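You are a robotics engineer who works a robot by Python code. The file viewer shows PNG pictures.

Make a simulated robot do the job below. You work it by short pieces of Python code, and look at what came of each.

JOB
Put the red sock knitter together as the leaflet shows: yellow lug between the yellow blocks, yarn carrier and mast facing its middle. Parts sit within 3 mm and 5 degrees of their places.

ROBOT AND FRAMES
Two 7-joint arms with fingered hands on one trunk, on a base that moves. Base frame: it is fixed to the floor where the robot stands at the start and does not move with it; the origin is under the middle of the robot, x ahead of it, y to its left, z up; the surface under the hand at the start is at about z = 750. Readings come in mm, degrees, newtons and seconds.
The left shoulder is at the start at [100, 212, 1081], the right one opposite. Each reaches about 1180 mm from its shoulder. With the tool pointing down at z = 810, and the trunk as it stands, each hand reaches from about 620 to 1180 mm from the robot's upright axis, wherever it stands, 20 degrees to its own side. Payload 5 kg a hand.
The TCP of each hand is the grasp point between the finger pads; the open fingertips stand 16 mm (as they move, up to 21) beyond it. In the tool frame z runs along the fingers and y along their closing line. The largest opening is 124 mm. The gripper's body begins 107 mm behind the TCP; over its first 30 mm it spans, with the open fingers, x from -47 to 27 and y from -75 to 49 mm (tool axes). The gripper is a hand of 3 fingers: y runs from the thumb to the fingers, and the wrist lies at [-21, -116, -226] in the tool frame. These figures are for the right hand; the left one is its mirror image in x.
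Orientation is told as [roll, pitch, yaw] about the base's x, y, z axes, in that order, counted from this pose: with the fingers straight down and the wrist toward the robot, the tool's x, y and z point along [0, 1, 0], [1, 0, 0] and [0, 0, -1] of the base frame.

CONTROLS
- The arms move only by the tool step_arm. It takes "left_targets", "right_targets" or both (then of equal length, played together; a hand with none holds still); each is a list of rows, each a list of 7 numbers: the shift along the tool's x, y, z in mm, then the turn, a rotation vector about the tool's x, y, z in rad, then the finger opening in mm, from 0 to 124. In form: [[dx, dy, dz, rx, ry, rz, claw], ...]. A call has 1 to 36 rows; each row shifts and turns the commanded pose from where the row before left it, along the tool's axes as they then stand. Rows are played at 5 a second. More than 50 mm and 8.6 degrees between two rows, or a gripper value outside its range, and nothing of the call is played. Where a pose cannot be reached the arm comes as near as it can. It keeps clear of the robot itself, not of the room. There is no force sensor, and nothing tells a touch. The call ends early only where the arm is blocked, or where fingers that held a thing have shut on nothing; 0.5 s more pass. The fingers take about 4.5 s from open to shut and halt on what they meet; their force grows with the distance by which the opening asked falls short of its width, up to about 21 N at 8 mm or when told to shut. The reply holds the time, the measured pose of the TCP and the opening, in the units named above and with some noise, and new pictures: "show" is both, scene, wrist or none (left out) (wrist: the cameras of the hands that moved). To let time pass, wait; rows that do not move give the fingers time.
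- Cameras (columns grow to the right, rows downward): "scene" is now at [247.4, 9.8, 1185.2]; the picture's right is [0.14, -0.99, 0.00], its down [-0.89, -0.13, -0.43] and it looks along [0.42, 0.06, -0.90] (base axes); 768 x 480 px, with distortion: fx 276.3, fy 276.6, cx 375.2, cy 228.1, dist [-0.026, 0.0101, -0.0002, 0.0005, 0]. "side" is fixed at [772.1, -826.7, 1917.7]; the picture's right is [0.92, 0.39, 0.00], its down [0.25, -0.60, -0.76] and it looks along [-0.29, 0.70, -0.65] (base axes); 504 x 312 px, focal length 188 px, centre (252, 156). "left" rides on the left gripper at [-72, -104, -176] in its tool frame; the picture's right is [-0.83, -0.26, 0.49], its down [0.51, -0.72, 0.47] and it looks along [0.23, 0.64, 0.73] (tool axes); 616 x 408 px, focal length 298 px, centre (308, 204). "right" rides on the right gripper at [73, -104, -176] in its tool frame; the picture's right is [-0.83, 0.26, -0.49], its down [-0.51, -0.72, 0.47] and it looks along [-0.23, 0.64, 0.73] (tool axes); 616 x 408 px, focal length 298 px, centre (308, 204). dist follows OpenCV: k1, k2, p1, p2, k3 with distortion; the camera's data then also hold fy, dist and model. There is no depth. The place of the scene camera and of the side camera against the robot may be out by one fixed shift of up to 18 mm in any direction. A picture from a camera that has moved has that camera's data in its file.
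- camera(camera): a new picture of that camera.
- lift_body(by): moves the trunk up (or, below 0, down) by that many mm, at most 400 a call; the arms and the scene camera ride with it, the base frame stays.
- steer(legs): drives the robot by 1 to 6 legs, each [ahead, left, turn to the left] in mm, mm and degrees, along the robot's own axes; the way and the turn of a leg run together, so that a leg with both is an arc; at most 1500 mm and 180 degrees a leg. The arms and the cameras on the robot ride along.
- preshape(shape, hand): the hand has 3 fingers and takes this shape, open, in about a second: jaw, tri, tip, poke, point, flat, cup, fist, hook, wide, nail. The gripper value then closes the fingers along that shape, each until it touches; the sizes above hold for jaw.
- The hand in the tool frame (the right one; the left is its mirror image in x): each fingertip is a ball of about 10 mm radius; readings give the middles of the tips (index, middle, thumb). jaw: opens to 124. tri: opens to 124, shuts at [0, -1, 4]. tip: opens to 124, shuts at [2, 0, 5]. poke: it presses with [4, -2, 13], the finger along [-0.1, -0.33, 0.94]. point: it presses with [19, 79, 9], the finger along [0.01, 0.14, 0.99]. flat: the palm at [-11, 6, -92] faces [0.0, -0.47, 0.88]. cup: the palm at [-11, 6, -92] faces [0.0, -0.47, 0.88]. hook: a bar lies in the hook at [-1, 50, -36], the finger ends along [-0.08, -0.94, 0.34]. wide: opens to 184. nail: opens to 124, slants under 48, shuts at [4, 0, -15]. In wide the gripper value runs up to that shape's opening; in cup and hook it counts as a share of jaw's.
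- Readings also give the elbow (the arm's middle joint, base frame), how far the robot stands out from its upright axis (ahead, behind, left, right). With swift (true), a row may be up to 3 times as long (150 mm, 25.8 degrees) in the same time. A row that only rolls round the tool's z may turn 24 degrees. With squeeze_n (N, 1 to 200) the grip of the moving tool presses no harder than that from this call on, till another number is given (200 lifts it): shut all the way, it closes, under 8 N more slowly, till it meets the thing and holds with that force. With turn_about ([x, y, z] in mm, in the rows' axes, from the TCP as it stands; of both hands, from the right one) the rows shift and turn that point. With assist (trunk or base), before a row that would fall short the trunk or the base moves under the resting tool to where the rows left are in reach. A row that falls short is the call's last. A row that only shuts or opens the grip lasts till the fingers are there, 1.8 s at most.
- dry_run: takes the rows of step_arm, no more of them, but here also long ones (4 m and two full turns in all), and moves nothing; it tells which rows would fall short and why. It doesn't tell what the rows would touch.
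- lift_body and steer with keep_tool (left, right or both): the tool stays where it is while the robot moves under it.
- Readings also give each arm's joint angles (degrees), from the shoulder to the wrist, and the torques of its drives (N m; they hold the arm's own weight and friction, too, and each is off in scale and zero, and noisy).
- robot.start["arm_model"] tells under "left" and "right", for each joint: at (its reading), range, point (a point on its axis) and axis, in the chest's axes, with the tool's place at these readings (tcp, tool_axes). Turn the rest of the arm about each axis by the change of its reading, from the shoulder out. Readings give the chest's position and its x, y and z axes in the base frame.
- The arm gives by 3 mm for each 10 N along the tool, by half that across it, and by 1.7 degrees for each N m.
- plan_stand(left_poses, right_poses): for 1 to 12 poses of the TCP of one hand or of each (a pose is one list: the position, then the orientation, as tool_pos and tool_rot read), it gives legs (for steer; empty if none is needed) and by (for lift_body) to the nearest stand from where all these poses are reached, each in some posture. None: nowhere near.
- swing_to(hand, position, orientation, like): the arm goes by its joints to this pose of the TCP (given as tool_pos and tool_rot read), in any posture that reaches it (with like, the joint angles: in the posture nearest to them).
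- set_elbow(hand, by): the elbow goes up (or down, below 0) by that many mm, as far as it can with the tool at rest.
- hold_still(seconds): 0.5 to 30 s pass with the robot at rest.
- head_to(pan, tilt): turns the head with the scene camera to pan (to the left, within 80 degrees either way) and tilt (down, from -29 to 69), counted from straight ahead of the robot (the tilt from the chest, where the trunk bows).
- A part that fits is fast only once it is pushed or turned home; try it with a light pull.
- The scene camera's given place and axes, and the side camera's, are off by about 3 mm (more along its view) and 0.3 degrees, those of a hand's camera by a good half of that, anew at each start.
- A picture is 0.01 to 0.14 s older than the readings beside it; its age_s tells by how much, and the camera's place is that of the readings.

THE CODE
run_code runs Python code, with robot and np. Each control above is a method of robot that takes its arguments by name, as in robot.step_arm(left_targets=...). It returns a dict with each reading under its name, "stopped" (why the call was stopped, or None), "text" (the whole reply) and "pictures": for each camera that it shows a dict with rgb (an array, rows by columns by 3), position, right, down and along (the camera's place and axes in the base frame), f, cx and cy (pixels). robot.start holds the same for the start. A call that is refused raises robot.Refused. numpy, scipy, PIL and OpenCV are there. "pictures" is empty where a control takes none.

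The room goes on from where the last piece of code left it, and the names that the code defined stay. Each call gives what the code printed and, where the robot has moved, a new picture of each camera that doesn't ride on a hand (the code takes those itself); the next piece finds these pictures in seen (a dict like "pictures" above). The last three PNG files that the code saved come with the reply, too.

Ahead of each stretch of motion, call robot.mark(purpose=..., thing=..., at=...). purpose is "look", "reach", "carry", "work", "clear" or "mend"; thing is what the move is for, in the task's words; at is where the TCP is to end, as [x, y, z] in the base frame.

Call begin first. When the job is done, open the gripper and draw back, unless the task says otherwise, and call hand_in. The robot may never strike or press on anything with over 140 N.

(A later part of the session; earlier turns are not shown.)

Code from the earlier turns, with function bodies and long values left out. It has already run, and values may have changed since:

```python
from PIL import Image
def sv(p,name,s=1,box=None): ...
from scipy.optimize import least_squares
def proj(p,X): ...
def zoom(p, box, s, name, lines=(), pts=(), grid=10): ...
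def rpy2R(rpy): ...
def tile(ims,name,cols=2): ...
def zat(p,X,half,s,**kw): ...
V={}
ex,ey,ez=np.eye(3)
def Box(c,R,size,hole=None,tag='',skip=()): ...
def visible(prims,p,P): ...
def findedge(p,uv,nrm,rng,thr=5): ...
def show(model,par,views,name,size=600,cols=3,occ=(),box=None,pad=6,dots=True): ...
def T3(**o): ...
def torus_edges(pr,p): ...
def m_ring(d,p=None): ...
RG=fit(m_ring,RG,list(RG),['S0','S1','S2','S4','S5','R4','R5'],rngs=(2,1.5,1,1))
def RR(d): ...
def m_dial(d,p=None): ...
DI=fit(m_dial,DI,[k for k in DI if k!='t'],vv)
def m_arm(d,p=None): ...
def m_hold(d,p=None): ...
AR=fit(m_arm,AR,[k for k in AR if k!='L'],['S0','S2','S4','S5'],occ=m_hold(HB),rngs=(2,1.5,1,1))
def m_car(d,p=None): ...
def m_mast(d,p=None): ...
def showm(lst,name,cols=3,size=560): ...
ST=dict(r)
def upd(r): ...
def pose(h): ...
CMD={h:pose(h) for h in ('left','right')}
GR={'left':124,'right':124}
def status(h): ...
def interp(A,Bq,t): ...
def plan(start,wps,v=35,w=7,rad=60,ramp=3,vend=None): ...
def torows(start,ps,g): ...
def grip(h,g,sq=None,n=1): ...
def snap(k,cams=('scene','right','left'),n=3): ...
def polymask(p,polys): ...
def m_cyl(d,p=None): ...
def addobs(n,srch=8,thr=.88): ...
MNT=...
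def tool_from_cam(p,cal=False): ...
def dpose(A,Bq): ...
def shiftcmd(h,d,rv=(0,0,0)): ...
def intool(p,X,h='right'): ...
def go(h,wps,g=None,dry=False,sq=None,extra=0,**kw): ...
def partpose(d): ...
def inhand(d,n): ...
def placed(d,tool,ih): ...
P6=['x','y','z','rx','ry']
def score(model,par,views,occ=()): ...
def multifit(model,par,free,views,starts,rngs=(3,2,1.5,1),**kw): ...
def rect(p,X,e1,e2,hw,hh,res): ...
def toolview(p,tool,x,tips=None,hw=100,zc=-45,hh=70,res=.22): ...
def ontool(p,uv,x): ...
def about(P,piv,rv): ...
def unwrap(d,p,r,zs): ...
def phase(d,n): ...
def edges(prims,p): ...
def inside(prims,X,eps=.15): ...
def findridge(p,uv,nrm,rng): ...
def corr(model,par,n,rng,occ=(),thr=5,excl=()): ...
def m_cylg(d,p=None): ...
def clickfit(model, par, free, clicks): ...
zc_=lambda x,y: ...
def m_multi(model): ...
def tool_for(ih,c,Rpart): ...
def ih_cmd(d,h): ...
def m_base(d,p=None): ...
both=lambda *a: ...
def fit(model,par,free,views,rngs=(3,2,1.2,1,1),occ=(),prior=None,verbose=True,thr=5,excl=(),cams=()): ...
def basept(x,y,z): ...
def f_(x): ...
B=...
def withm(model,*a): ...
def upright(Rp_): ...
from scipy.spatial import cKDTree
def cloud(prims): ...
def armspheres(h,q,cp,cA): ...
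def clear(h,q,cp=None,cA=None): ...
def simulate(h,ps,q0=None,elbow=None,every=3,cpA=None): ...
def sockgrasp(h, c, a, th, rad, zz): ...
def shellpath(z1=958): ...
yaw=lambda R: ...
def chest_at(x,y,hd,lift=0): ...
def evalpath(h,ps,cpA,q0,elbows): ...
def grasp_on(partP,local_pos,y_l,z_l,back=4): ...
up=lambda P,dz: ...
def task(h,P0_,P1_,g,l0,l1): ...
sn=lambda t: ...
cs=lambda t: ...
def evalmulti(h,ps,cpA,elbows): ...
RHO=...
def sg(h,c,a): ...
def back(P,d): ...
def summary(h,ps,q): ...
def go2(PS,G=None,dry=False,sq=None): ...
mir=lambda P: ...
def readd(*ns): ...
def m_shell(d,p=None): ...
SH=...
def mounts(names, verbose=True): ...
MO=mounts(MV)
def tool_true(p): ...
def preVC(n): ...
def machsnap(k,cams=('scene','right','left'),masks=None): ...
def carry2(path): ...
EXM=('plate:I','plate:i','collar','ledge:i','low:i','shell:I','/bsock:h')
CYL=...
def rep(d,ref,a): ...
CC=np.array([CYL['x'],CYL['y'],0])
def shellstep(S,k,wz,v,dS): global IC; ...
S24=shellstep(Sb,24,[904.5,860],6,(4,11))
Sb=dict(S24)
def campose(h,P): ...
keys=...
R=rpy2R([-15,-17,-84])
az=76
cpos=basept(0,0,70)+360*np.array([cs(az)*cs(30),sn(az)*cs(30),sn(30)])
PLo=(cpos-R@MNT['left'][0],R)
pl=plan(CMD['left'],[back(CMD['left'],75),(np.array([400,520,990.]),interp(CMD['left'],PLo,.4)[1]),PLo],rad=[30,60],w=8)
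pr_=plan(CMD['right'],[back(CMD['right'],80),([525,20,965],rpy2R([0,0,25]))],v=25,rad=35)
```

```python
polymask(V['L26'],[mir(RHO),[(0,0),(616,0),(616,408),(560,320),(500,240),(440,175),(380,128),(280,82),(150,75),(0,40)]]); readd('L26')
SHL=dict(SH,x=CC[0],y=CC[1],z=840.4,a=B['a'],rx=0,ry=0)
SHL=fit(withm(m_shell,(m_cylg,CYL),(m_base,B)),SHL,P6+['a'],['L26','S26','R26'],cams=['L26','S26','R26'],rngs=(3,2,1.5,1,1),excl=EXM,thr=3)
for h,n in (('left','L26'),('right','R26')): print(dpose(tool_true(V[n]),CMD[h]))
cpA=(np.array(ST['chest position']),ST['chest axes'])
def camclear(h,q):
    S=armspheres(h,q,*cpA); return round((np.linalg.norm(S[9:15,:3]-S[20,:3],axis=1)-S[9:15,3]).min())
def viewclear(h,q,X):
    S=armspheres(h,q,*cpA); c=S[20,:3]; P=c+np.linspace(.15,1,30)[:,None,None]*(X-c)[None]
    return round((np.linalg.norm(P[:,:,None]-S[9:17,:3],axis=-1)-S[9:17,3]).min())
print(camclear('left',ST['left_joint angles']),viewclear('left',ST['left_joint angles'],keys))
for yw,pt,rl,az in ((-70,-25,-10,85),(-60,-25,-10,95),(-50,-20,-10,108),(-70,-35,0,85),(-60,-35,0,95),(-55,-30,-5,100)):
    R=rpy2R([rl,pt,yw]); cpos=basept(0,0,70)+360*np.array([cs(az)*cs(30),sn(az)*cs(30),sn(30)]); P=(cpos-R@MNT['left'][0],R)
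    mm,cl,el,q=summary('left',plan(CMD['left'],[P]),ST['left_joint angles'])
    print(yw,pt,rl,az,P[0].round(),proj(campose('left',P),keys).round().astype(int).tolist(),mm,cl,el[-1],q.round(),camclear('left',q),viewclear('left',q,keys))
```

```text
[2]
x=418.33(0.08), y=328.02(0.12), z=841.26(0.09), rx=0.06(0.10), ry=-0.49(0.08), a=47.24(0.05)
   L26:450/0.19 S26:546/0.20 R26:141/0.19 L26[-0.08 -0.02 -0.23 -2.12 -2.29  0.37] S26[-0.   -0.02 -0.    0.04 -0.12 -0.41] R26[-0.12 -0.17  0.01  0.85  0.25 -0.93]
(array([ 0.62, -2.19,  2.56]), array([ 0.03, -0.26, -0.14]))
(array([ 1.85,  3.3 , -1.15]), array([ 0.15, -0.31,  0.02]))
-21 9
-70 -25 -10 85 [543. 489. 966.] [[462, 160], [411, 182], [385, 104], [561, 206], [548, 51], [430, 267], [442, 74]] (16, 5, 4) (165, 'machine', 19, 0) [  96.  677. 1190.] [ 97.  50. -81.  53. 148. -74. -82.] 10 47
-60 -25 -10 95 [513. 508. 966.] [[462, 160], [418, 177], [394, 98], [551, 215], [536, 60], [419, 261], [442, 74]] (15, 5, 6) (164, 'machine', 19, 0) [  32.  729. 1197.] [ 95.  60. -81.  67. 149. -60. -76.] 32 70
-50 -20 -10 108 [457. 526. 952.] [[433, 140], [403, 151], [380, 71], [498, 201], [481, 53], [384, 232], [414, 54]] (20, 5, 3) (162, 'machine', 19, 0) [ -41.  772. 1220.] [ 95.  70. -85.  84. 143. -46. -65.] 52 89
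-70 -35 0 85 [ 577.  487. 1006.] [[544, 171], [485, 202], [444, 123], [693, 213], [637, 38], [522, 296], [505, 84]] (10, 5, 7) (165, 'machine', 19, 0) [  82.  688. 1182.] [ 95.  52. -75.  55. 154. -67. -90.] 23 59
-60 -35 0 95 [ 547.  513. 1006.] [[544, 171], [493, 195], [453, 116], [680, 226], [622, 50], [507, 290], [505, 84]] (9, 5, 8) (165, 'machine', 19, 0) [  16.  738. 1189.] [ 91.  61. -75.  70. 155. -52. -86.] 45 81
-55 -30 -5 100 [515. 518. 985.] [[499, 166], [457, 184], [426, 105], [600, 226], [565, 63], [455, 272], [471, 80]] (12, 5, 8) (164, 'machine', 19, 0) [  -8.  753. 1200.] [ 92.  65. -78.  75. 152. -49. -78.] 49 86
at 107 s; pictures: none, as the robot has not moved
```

```python
CMD['left']=interp(CMD['left'],tool_true(V['L26']),.7); shiftcmd('right',np.array([1.5,3.4,-.5]),(.05,-.2,0))
R=rpy2R([-8,-27,-55]); az=100; cpos=basept(0,0,70)+355*np.array([cs(az)*cs(30),sn(az)*cs(30),sn(30)]); PLo=(cpos-R@MNT['left'][0],R)
Rr=rpy2R([0,0,0]); wire=np.array([RG['x']-RG['r'],RG['y'],0]); pr0=wire-Rr@[4,0,0]
robot.mark(purpose="reach",thing="spring ring",at=[round(pr0[0]),round(pr0[1]),748])
upd(robot.preshape(shape='nail',hand='right')); status('right')
pr_=plan(CMD['right'],[([528,-330,930],rpy2R([0,0,8])),(pr0+[0,0,860],Rr),(pr0+[0,0,790],Rr)],v=32,rad=[150,50])
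pl=plan(CMD['left'],[PLo],v=15,w=4)
print(summary('right',pr_,ST['right_joint angles'])[:2])
assert go2({'left':pl,'right':pr_},{'right':18},dry=True)
go2({'left':pl,'right':pr_},{'right':18})
vs=machsnap(27)
for h,n in (('left','L27'),('right','R27')): print(dpose(tool_true(V[n]),CMD[h]),clear(h,ST[h+'_joint angles']))
tile([Image.fromarray(V[n]['rgb']).resize((924,612),Image.LANCZOS) for n in ('L27','R27')]+[zat(V['S27'],wire+[20,0,800],(46,30),10,grid=0),zat(V['L27'],wire+[20,0,800],(46,30),10,grid=0)],'a.png')
```

```text
right t 107.8 stop None pos [526.9  22.2 964.6] rot [-0.1, -0.1, 25.1] w 108.6 | meas-cmd [ 0.4 -1.2  0.1] [-0.1   0.07  0.1 ]
   tips [[0.9, 70.3, 3.2], [-13.3, -4.1, -57.4], [0.1, -70.6, 1.6]] q [89.2, 39.8, -66.6, 96.8, 54.8, -66.0, 29.3] elbow [135.6, -369.8, 1128.3] tq [27.18, -7.84, 14.77, 3.95, -0.21, 0.78, 0.29]
((46, 4, 1), (86, 'table', 22, 21))
22 rows: every row is in reach
left fingertips at the last pose, as now bent (base frame): [[522.0, 485.0, 982.0], [506.0, 547.0, 1018.0], [487.0, 537.0, 953.0]]
right fingertips at the last pose, as now bent (base frame): [[602.0, -500.0, 785.0], [528.0, -514.0, 845.0], [459.0, -501.0, 786.0]]
left t 113.6 stop None pos [504.2 512.3 971.6] rot [-7.8, -26.4, -54.9] w 49.5 | meas-cmd [-0.75 -0.05  0.42] [0.59 0.2  0.19]
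   tips [[-0.6, 34.0, 5.5], [12.4, -3.8, -56.6], [-0.3, -35.3, 2.6]] q [89.8, 64.0, -75.0, 74.9, 145.5, -52.1, -72.7] elbow [-6.3, 750.5, 1189.2] tq [32.03, 11.97, 18.97, 2.25, 1.54, 0.45, 0.12]
right t 113.6 stop None pos [ 530.5 -499.9  788.1] rot [0.3, 0.5, 0.0] w 18.3 | meas-cmd [ 0.96 -1.4  -1.9 ] [ 0.3  0.5 -0. ]
   tips [[5.7, 19.7, -15.2], [-13.3, -4.1, -57.4], [2.7, -19.8, -17.2]] q [74.4, 60.5, -61.4, 63.9, 76.2, -39.9, 0.5] elbow [-11.5, -493.5, 1128.8] tq [21.21, 5.65, 13.39, 1.73, 0.3, 0.84, 0.33]
(array([-1.43,  2.38, -0.04]), array([0.43, 0.28, 0.13])) (189, 'machine', 19)
(array([ 0.24, -0.36, -0.9 ]), array([ 0.26,  0.35, -0.03])) (83, 'table', 22)
at 114 s; pictures: scene, side, a.png
```

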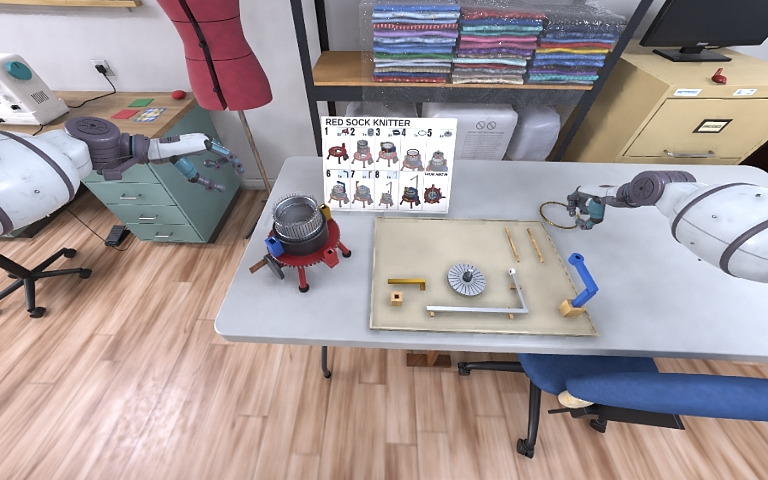

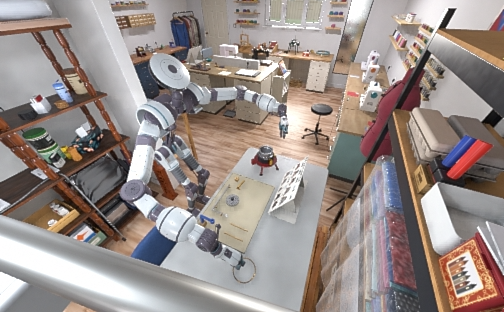

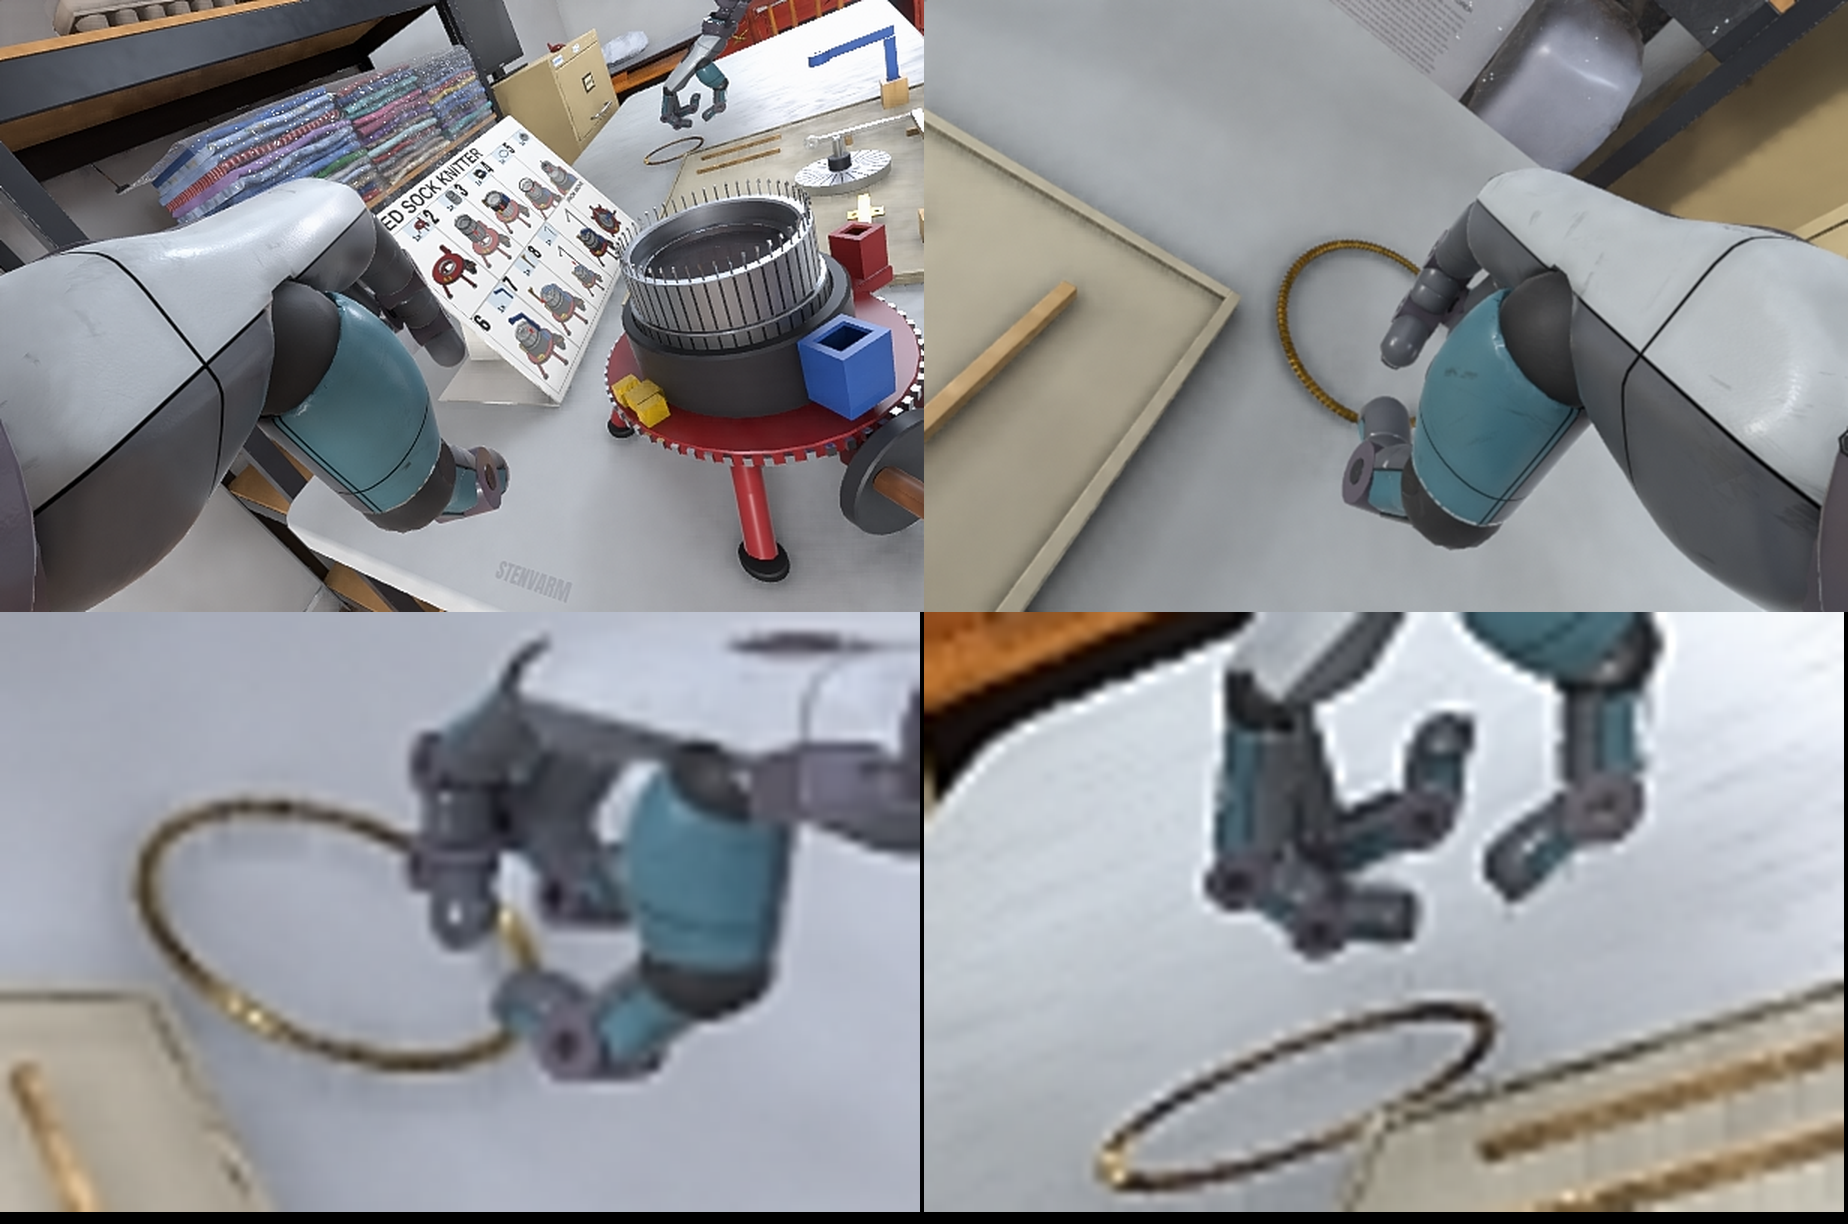

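```python
RHN=[(616,160),(560,148),(480,138),(410,108),(376,115),(336,150),(320,190),(300,235),(305,250),(322,250),(318,262),(292,262),(286,290),(274,312),(277,340),(320,350),(350,370),(385,355),(440,280),(460,330),(530,385),(580,408),(616,408)]
polymask(V['R27'],[RHN]); readd('R27','L27','S27')
fit(m_ring,RG,[],['R27'],cams=['R27'],rngs=(4,3,2,1.5,1))
tt=tool_true(V['R27']); print(dpose(tt,CMD['right']))
CMD['right']=(interp(tt,(pose('right')[0]+MO[:3],tt[1]),.25)[0],tt[1])
pr0=wire-Rr@[4.2,0,0]
go('right',[(pr0+[0,0,765],Rr),(pr0+[0,0,745],Rr)],v=11,ramp=2,rad=5)
go('right',[(pr0+[0,0,740.5],Rr)],v=3,ramp=1)
machsnap(28,masks={'R':[RHN]})
fit(m_ring,RG,[],['R28'],cams=['R28'],rngs=(4,3,2,1.5,1)); print(dpose(tool_true(V['R28']),CMD['right']))
tile([zoom(V['R28'],(250,180,370,300),7,None,grid=0),zat(V['L28'],wire+[10,0,770],25,16,grid=0)],'a.png')
```

```text
[0, 76, 92]
   R27:77/0.19 R27[-0.    0.05 -0.02  0.28  0.67  0.99]
(array([ 0.48,  0.77, -0.08]), array([ 0.31,  0.37, -0.02]))
right t 115.4 stop None pos [ 530.3 -500.8  744.1] rot [-0.3, 0.1, -0.1] w 18.8 | meas-cmd [ 0.76 -2.1  -0.9 ] [-0.3  0.1 -0.1]
   tips [[5.7, 19.7, -15.2], [-13.3, -4.1, -57.4], [2.7, -19.8, -17.2]] q [73.0, 58.4, -62.9, 60.4, 76.9, -35.7, -1.1] elbow [-1.1, -480.9, 1108.0] tq [20.03, 6.2, 12.01, 0.72, 0.16, 0.65, 0.28]
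right t 116.3 stop None pos [ 532.  -501.   745.4] rot [-0.2, -0.2, 0.0] w 18.5 | meas-cmd [ 2.46 -2.3   4.9 ] [-0.2 -0.2 -0. ]
   tips [[5.3, 17.6, -14.9], [-13.3, -4.1, -57.4], [2.7, -19.8, -17.2]] q [72.9, 58.2, -62.7, 60.0, 77.2, -35.4, -1.6] elbow [-2.7, -479.2, 1106.8] tq [16.81, 5.11, 10.39, -1.63, -0.05, 0.21, 0.12]
   R28:70/0.15 R28[ 0.01  0.02  0.01  0.05  0.73 -0.7 ]
(array([2.73, 0.51, 4.21]), array([-0.22, -0.37,  0.09]))
at 116 s; pictures: scene, side, a.png
```

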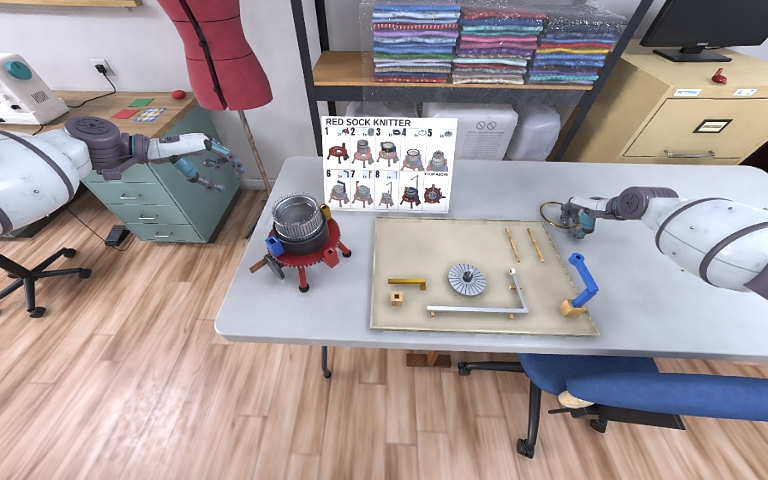

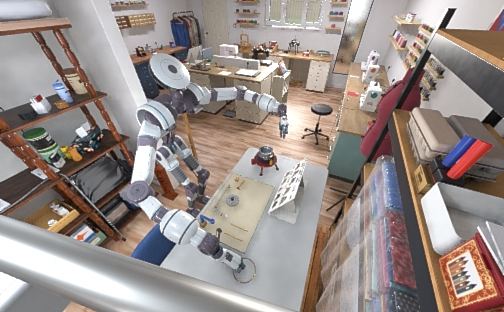

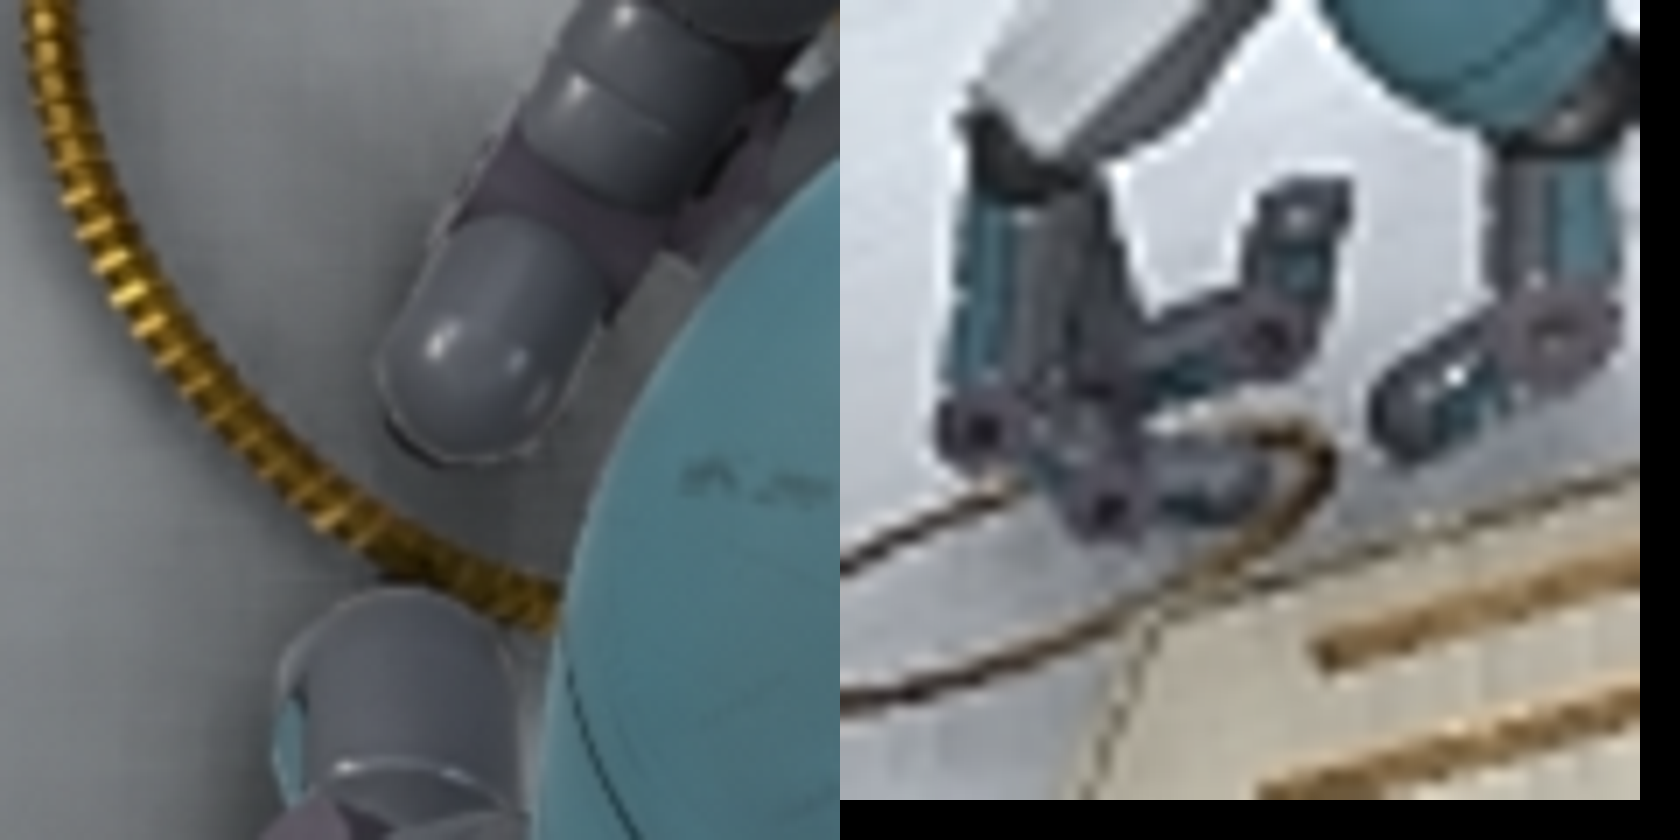

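```python
t,R=CMD['right']; P=about((t+[-1.5,0,.5],R),t+R@[4,0,-8],-4*R[:,0])
go('right',[P],v=5,w=2,ramp=0)
grip('right',0,sq=6,n=2)
machsnap(29,masks={'R':[RHN]})
ims=[zoom(V['R29'],(250,180,370,300),6,None,grid=0),zat(V['L29'],wire+[10,0,770],24,15,grid=0)]
if ST['right_width']>2:
    robot.mark(purpose="carry",thing="spring ring",at=[400,270,936])
    go('right',[up(CMD['right'],26)],v=8,ramp=1)
    machsnap(30,masks={'R':[RHN]})
    ims+=[zoom(V['R30'],(200,120,380,300),4,None,grid=0),zat(V['L30'],wire+[40,0,780],30,12,grid=0)]
tile(ims,'a.png')
```

```text
right t 117.0 stop None pos [ 530.4 -500.4  746.3] rot [0.0, -4.3, 0.0] w 17.8 | meas-cmd [ 1.84 -1.7   5.39] [ 0.  -0.3  0. ]
   tips [[4.1, 19.4, -13.9], [-13.3, -4.1, -57.4], [2.7, -19.8, -17.2]] q [70.6, 59.8, -62.0, 62.9, 75.9, -30.5, 0.5] elbow [-17.9, -487.3, 1106.5] tq [16.66, 6.15, 10.86, -0.66, -0.02, 0.39, 0.17]
right t 118.7 stop None pos [ 530.3 -500.6  743.4] rot [-0.1, -4.1, 0.0] w 2.9 | meas-cmd [ 1.74 -1.9   2.49] [-0.1  -0.1  -0.01]
   tips [[6.7, 8.7, -15.2], [-11.5, -3.8, -64.8], [4.2, -13.1, -17.2]] q [70.6, 59.8, -62.0, 62.8, 76.0, -30.6, 0.4] elbow [-17.9, -487.3, 1106.5] tq [17.45, 5.04, 10.83, 0.46, 0.05, 0.41, 0.25]
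right t 120.1 stop None pos [ 530.  -501.3  766.2] rot [-0.2, -4.0, 0.1] w 1.5 | meas-cmd [ 1.44 -2.6  -0.71] [-0.2  -0.    0.09]
   tips [[5.6, 7.4, -15.3], [-12.1, -2.5, -70.8], [4.2, -13.1, -17.2]] q [71.4, 61.2, -61.4, 65.1, 74.9, -32.4, 2.0] elbow [-23.7, -493.7, 1115.5] tq [20.59, 6.45, 13.24, 1.21, 0.34, 0.83, 0.27]
at 120 s; pictures: scene, side, a.png
```

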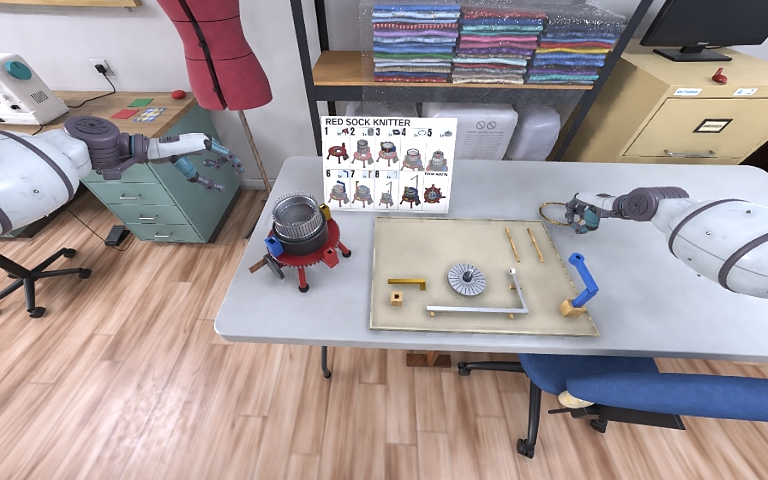

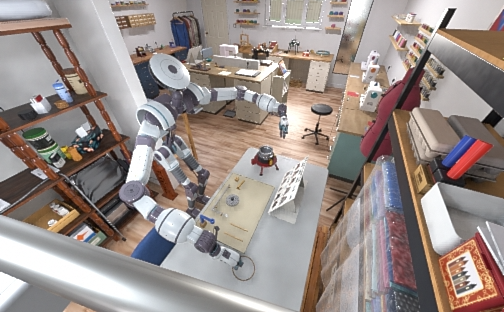

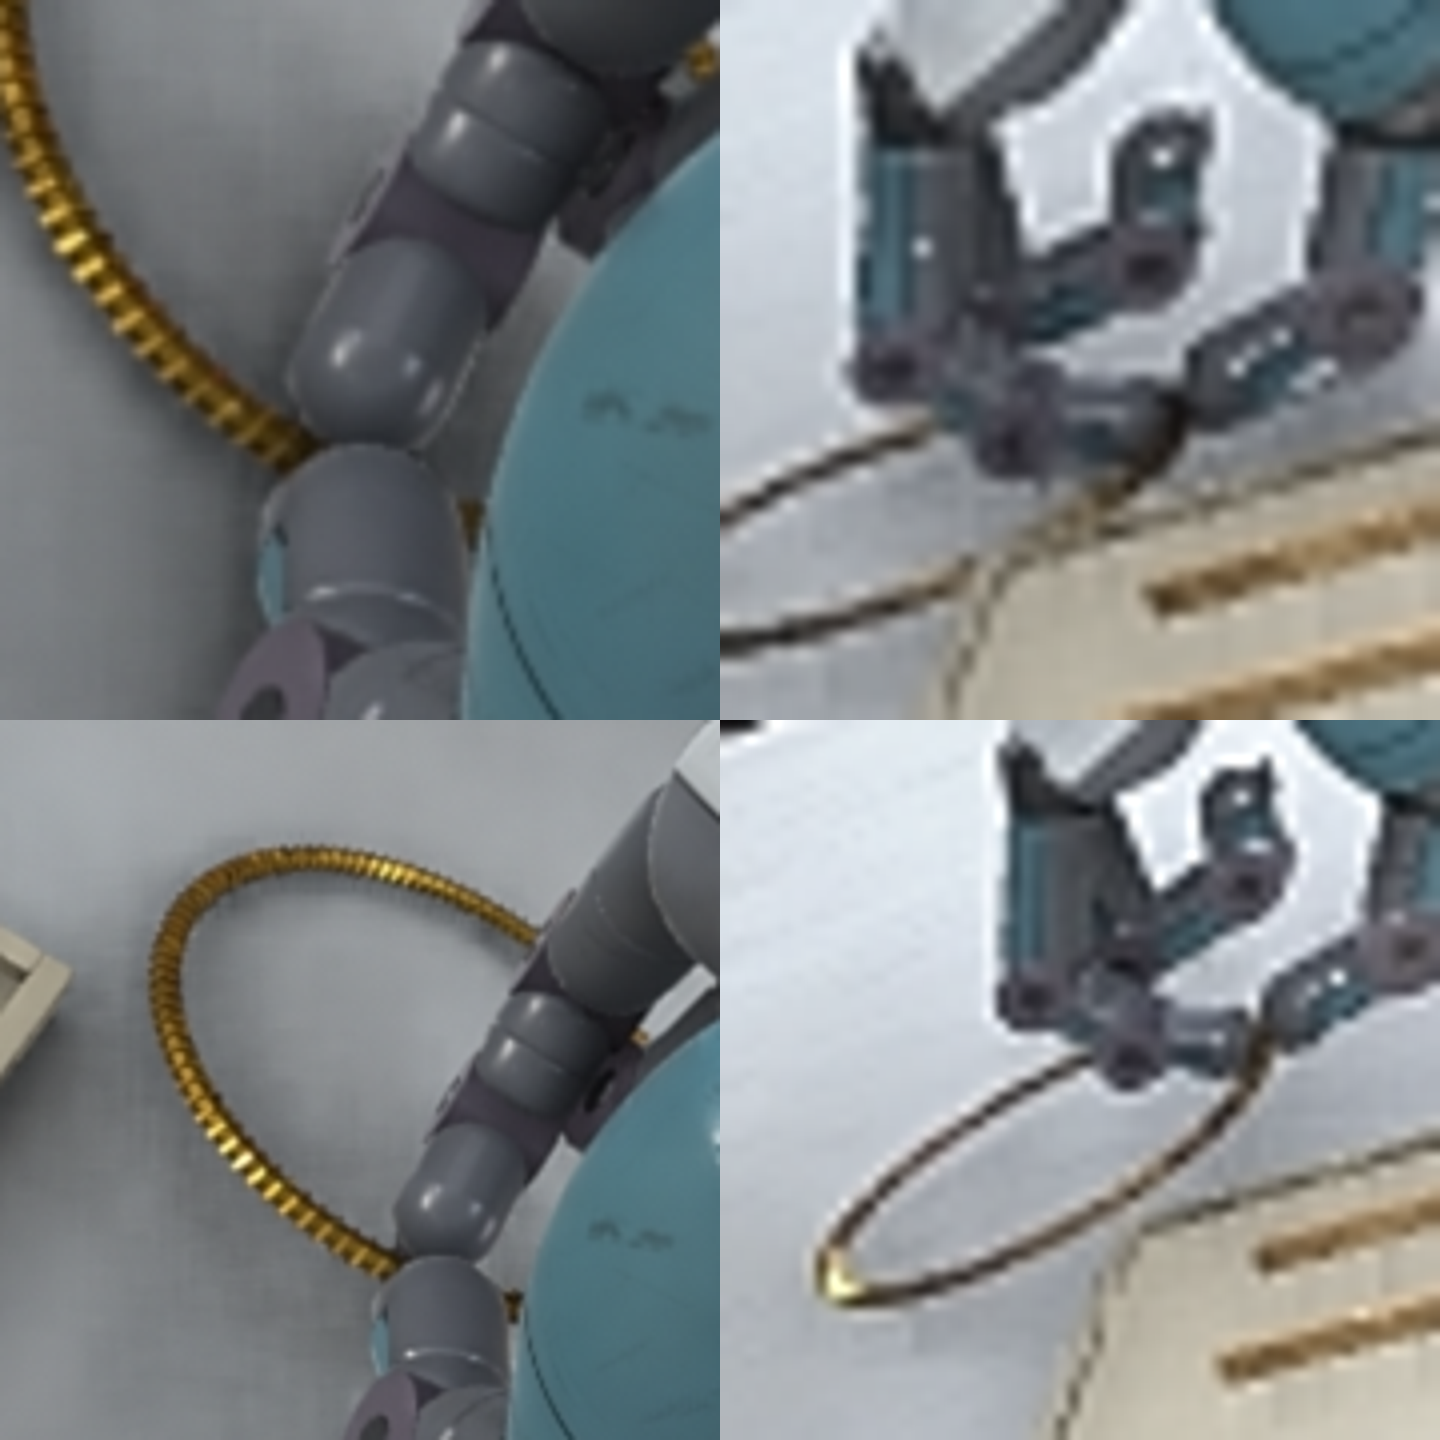

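```python
RG.update(rx=0,ry=0)
def ringrep(d,n):
    c,R=partpose(d); nz=R[:,2]; tilt=np.degrees(np.arccos(nz[2])); t,Rt=tool_true(V[n])
    a=np.linspace(0,2*np.pi,720); P=(c+d['r']*np.c_[np.cos(a),np.sin(a),0*a]@R.T-t)@Rt; k=np.linalg.norm(P-[5,-2,-12],axis=1).argmin()
    print('centre',c,'tilt %.1f'%tilt,'normal',np.degrees(nz[:2]),'lowest %.1f'%(c[2]-d['r']*sn(tilt)-3),'wire in tool',P[k],'normal in tool',np.degrees(Rt.T@nz)[:2])
G29=fit(m_ring,RG,P6,['R29','S29','L29'],rngs=(4,3,2,1.5,1)); ringrep(G29,'R29')
G30=multifit(m_ring,dict(RG,x=RG['x']-2),P6,['R30','S30','L30'],[{'z':23-a*1.06,'ry':a} for a in (3,6,9,11)],rngs=(4,3,2,1.5,1)); ringrep(G30,'R30')
showm([(m_ring,G30,['R30','S30','L30'],{})],'a.png',3,600)
```

```text
x=592.42(0.16), y=-497.12(0.12), z=750.89(0.14), rx=-2.24(0.15), ry=-0.32(0.14)
   R29:41/0.35 S29:121/0.39 L29:134/0.24 
centre [ 592.42 -497.12  750.89] tilt 2.3 normal [-0.32  2.24] lowest 745.5 wire in tool [ 4.56  3.97 -6.67] normal in tool [2.2  3.82]
x=589.84(0.16), y=-492.28(0.16), z=763.45(0.15), rx=-4.73(0.13), ry=11.15(0.09)
   R30:44/0.20 S30:123/0.37 L30:138/0.16 
centre [ 589.84 -492.28  763.45] tilt 12.1 normal [11.07  4.7 ] lowest 747.7 wire in tool [ 5.03  1.7  -8.85] normal in tool [ 4.54 15.04]
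at 120 s; pictures: a.png
```

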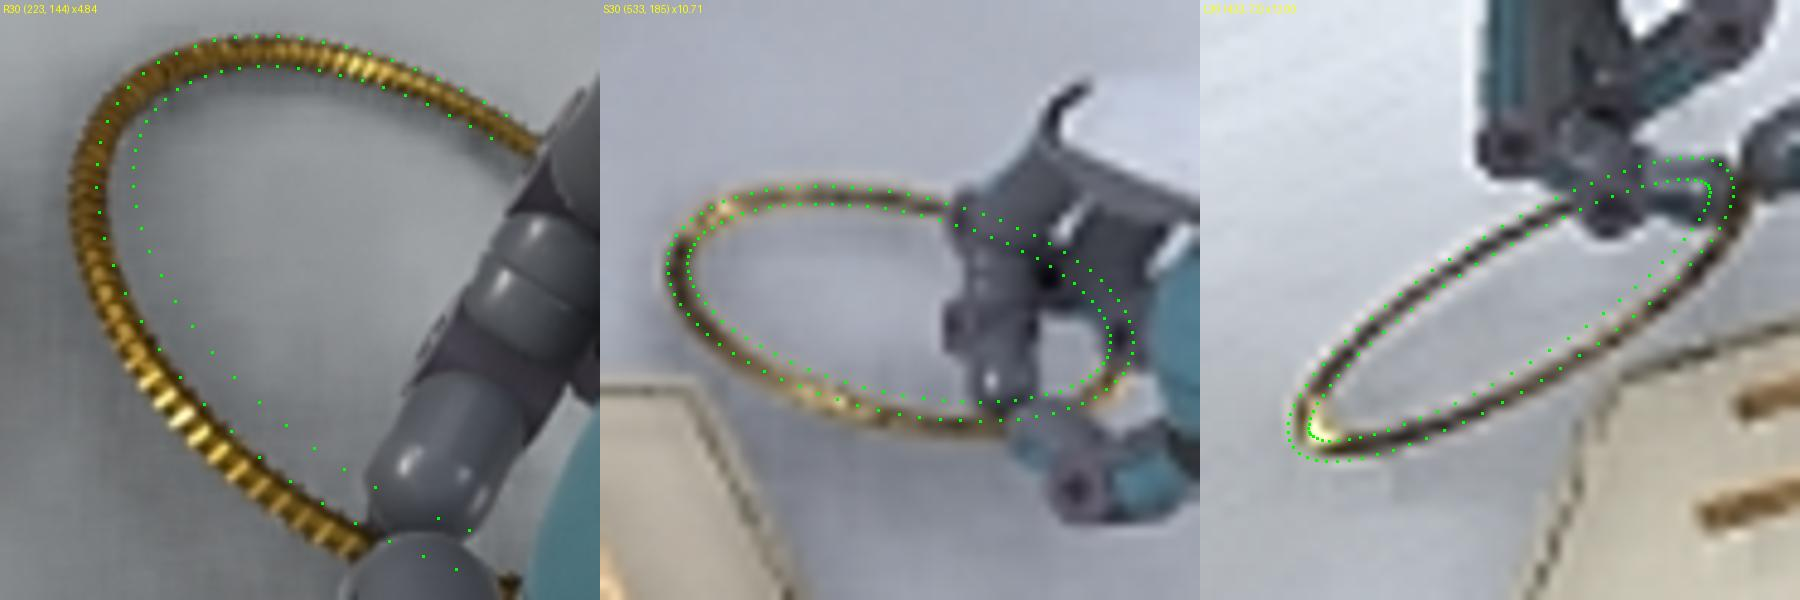

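```python
def goldfit(d,views,roi=14,free=P6):
    a=np.linspace(0,2*np.pi,1500); U=np.c_[np.cos(a),np.sin(a),0*a]*d['r']; px={}
    for n in views:
        p=V[n]; f=p['rgbf']; m=(f[...,0]-f[...,2]>22)&(f[...,1]-f[...,2]>0.45*(f[...,0]-f[...,2]))&(f[...,2]<0.62*f[...,0])
        if p.get('mask') is not None: m&=~p['mask']
        uv=np.argwhere(m)[:,::-1].astype(float); c,R=partpose(d); dist=np.linalg.norm(p['position']-c)
        px[n]=uv[cKDTree(proj(p,c+U@R.T)).query(uv)[0]<max(3,roi*300/dist)]
    def res(x):
        e=dict(d); e.update(zip(free,x)); c,R=partpose(e); o=[]
        for n in views:
            if len(px[n])==0: continue
            q=proj(V[n],c+U@R.T); j=cKDTree(q).query(px[n])[1]; t=q[(j+2)%1499]-q[j]; t/=np.linalg.norm(t,axis=1)[:,None]; v=px[n]-q[j]; o.append(t[:,0]*v[:,1]-t[:,1]*v[:,0])
        return np.r_[np.concatenate(o),(x-[d[k] for k in free])/3]
    s=least_squares(res,[d[k] for k in free],loss='soft_l1',f_scale=4); e=dict(d); e.update(zip(free,s.x)); return e
G30=goldfit(G30,['R30','S30','L30']); ringrep(G30,'R30')
G30=fit(m_ring,G30,P6,['R30','S30','L30'],rngs=(1.5,1,1)); ringrep(G30,'R30')
G29=goldfit(RG,['R29','S29','L29']);G29=fit(m_ring,G29,P6,['R29','S29','L29'],rngs=(1.5,1,1)); ringrep(G29,'R29')
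showm([(m_ring,G30,['R30','S30','L30'],{})],'a.png',3,600)
```

```text
centre [ 585.17 -489.81  764.08] tilt 10.3 normal [8.71 5.35] lowest 750.2 wire in tool [ 4.82 -3.34 -7.58] normal in tool [ 5.19 12.71]
x=585.75(0.14), y=-489.86(0.07), z=763.68(0.14), rx=-5.52(0.12), ry=8.74(0.09)
   R30:76/0.20 S30:130/0.29 L30:142/0.14 
centre [ 585.75 -489.86  763.68] tilt 10.3 normal [8.7  5.49] lowest 749.8 wire in tool [ 4.78 -2.79 -7.14] normal in tool [ 5.34 12.7 ]
x=586.59(0.15), y=-492.22(0.07), z=750.35(0.13), rx=0.38(0.14), ry=-0.18(0.11)
   R29:71/0.24 S29:112/0.63 L29:139/0.22 
centre [ 586.59 -492.22  750.35] tilt 0.4 normal [-0.18 -0.38] lowest 746.9 wire in tool [ 5.21 -1.89 -6.78] normal in tool [-0.42  3.97]
at 120 s; pictures: a.png
```

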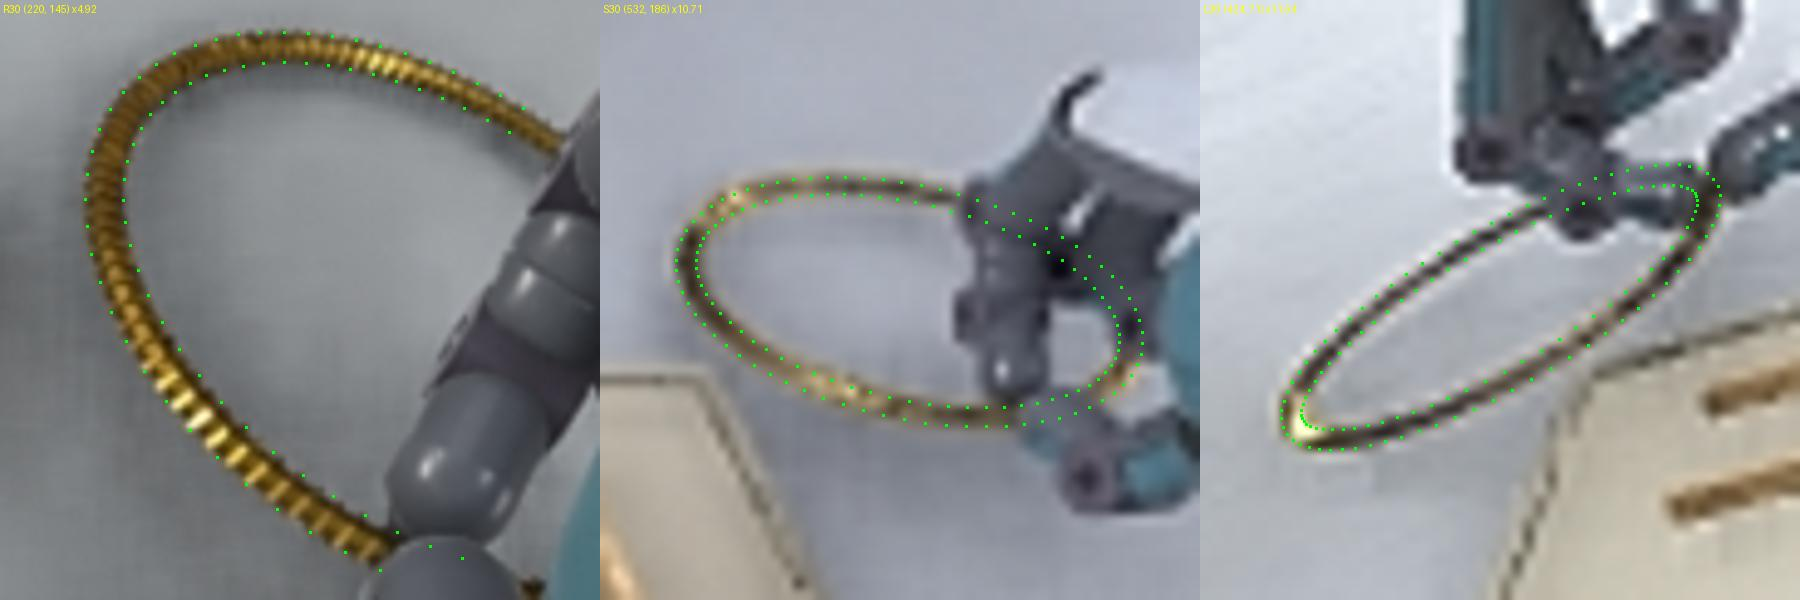

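```python
SHL.update(rx=0,ry=0,z=840.6,x=418.35,y=327.7)
STAT=[(m_shell,SHL),(m_cylg,CYL),(m_base,B)]
for k in (27,29,30):
    fit(both(*STAT,(m_arm,AR),(m_dial,DI)),{},[],['L%d'%k,'S%d'%k],cams=['L%d'%k,'S%d'%k],rngs=(3,2,1.5,1),excl=EXM+('post',),thr=3)
def handocc(n,h='right'):
    t,R=V[n]['tool'][h]; return [Box(t+R@[-3,5,-62],R,[50,150,104],tag='occ')]
G29=fit(m_ring,G29,P6,['R29','S29','L29'],rngs=(2,1.5,1,1),occ=()); ringrep(G29,'R29')
G30=fit(m_ring,G30,P6,['R30','S30','L30'],rngs=(2,1.5,1,1)); ringrep(G30,'R30')
G29r=fit(m_ring,G29,P6,['R29'],rngs=(1.5,1,1)); ringrep(G29r,'R29')
G30r=fit(m_ring,G30,P6,['R30'],rngs=(1.5,1,1)); ringrep(G30r,'R30')
```

```text
L27:1001/0.28 S27:831/0.19 L27[-0.2   0.13 -0.08 -1.95 -1.6  -0.45] S27[-0.03 -0.    0.01  0.09 -0.07 -0.76]
   L29:1000/0.28 S29:835/0.21 L29[-0.25  0.07 -0.02 -0.9  -0.29  0.15] S29[-0.02 -0.    0.01  0.37 -0.09 -0.83]
   L30:992/0.28 S30:847/0.21 L30[-0.18  0.03  0.   -0.68 -1.46 -1.48] S30[-0.03 -0.01  0.01  0.24 -0.13 -0.86]
x=583.54(0.16), y=-492.16(0.07), z=754.14(0.15), rx=-0.59(0.13), ry=0.58(0.11)
   R29:69/0.27 S29:108/0.47 L29:134/0.30 
centre [ 583.54 -492.16  754.14] tilt 0.8 normal [0.58 0.59] lowest 750.3 wire in tool [  4.73  -4.57 -11.62] normal in tool [0.55 4.73]
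x=584.51(0.13), y=-489.76(0.06), z=765.47(0.13), rx=-5.96(0.11), ry=9.12(0.08)
   R30:71/0.18 S30:128/0.20 L30:141/0.15 
centre [ 584.51 -489.76  765.47] tilt 10.9 normal [9.07 5.93] lowest 751.0 wire in tool [ 4.41 -3.75 -9.49] normal in tool [ 5.77 13.06]
x=586.04(1.61), y=-492.31(0.09), z=750.88(1.55), rx=-0.01(0.30), ry=-0.35(0.38)
   R29:71/0.21 
centre [ 586.04 -492.31  750.88] tilt 0.4 normal [-0.35  0.01] lowest 747.5 wire in tool [ 5.12 -2.41 -7.18] normal in tool [-0.04  3.79]
x=586.27(1.32), y=-489.84(0.08), z=763.24(1.46), rx=-5.74(0.22), ry=8.70(0.31)
   R30:75/0.20 
centre [ 586.27 -489.84  763.24] tilt 10.4 normal [8.65 5.7 ] lowest 749.2 wire in tool [ 4.82 -2.31 -6.64] normal in tool [ 5.55 12.65]
at 120 s; pictures: none, as the robot has not moved
```

```python
grip('right',0,sq=16,n=1)
t,R=CMD['right']; piv=t+R@[4.5,-3,-10]; nz=partpose(G30)[1][:,2]; ax=np.cross(nz,ez); rv=np.degrees(np.arcsin(np.linalg.norm(ax)))*ax/np.linalg.norm(ax)
ic=ih_cmd(G30,'right')
go('right',[about((t,R),piv,rv)],v=8,w=2.5,ramp=1)
def regcams(k,cs='LS',occ=()):
    ns=[c+str(k) for c in cs]; fit(both(*STAT),{},[],ns,cams=ns,rngs=(3,2,1.5,1),excl=EXM,thr=3,occ=occ)
machsnap(31,masks={'R':[RHN]}); regcams(31)
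tile([zoom(V['R31'],(200,100,400,300),4,None,grid=0),zat(V['L31'],wire+[40,0,780],33,12,grid=0)],'a.png')
G31=goldfit(placed(G30,CMD['right'],ic),['R31','S31','L31'],roi=25); G31=fit(m_ring,G31,P6,['R31','S31','L31'],rngs=(1.5,1,1)); ringrep(G31,'R31')
```

```text
right t 120.8 stop None pos [ 530.2 -501.2  766.1] rot [-0.2, -4.0, 0.1] w 0.0 | meas-cmd [ 1.64 -2.5  -0.81] [-0.2  -0.    0.09]
   tips [[7.8, 7.7, -14.3], [-12.4, -3.0, -70.7], [3.2, -11.7, -17.4]] q [71.4, 61.2, -61.4, 65.1, 74.9, -32.4, 2.0] elbow [-23.7, -493.7, 1115.5] tq [20.29, 6.22, 13.45, 1.59, 0.36, 0.92, 0.34]
right t 122.4 stop None pos [ 532.4 -500.2  766.7] rot [6.0, -13.0, -0.8] w 0.0 | meas-cmd [ 2.3  -2.5  -0.51] [-0.09  0.09  0.09]
   tips [[7.8, 7.7, -14.3], [-12.2, -2.6, -71.3], [3.2, -11.7, -17.4]] q [65.0, 62.6, -56.5, 65.5, 88.8, -21.8, -8.9] elbow [-46.0, -501.4, 1106.7] tq [18.71, 9.29, 13.45, 2.24, 0.56, 1.04, 0.31]
   L31:710/0.27 S31:524/0.23 L31[-0.16  0.08 -0.03 -1.25 -1.74 -1.38] S31[-0.02 -0.01  0.02 -0.16 -0.15 -0.42]
x=584.38(0.16), y=-487.39(0.07), z=766.18(0.13), rx=-1.62(0.11), ry=8.79(0.08)
   R31:70/0.18 S31:138/0.29 L31:141/0.20 
centre [ 584.38 -487.39  766.18] tilt 8.9 normal [8.75 1.61] lowest 753.7 wire in tool [  4.86  -3.79 -10.57] normal in tool [ 7.15 21.41]
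at 122 s; pictures: scene, side, a.png
```

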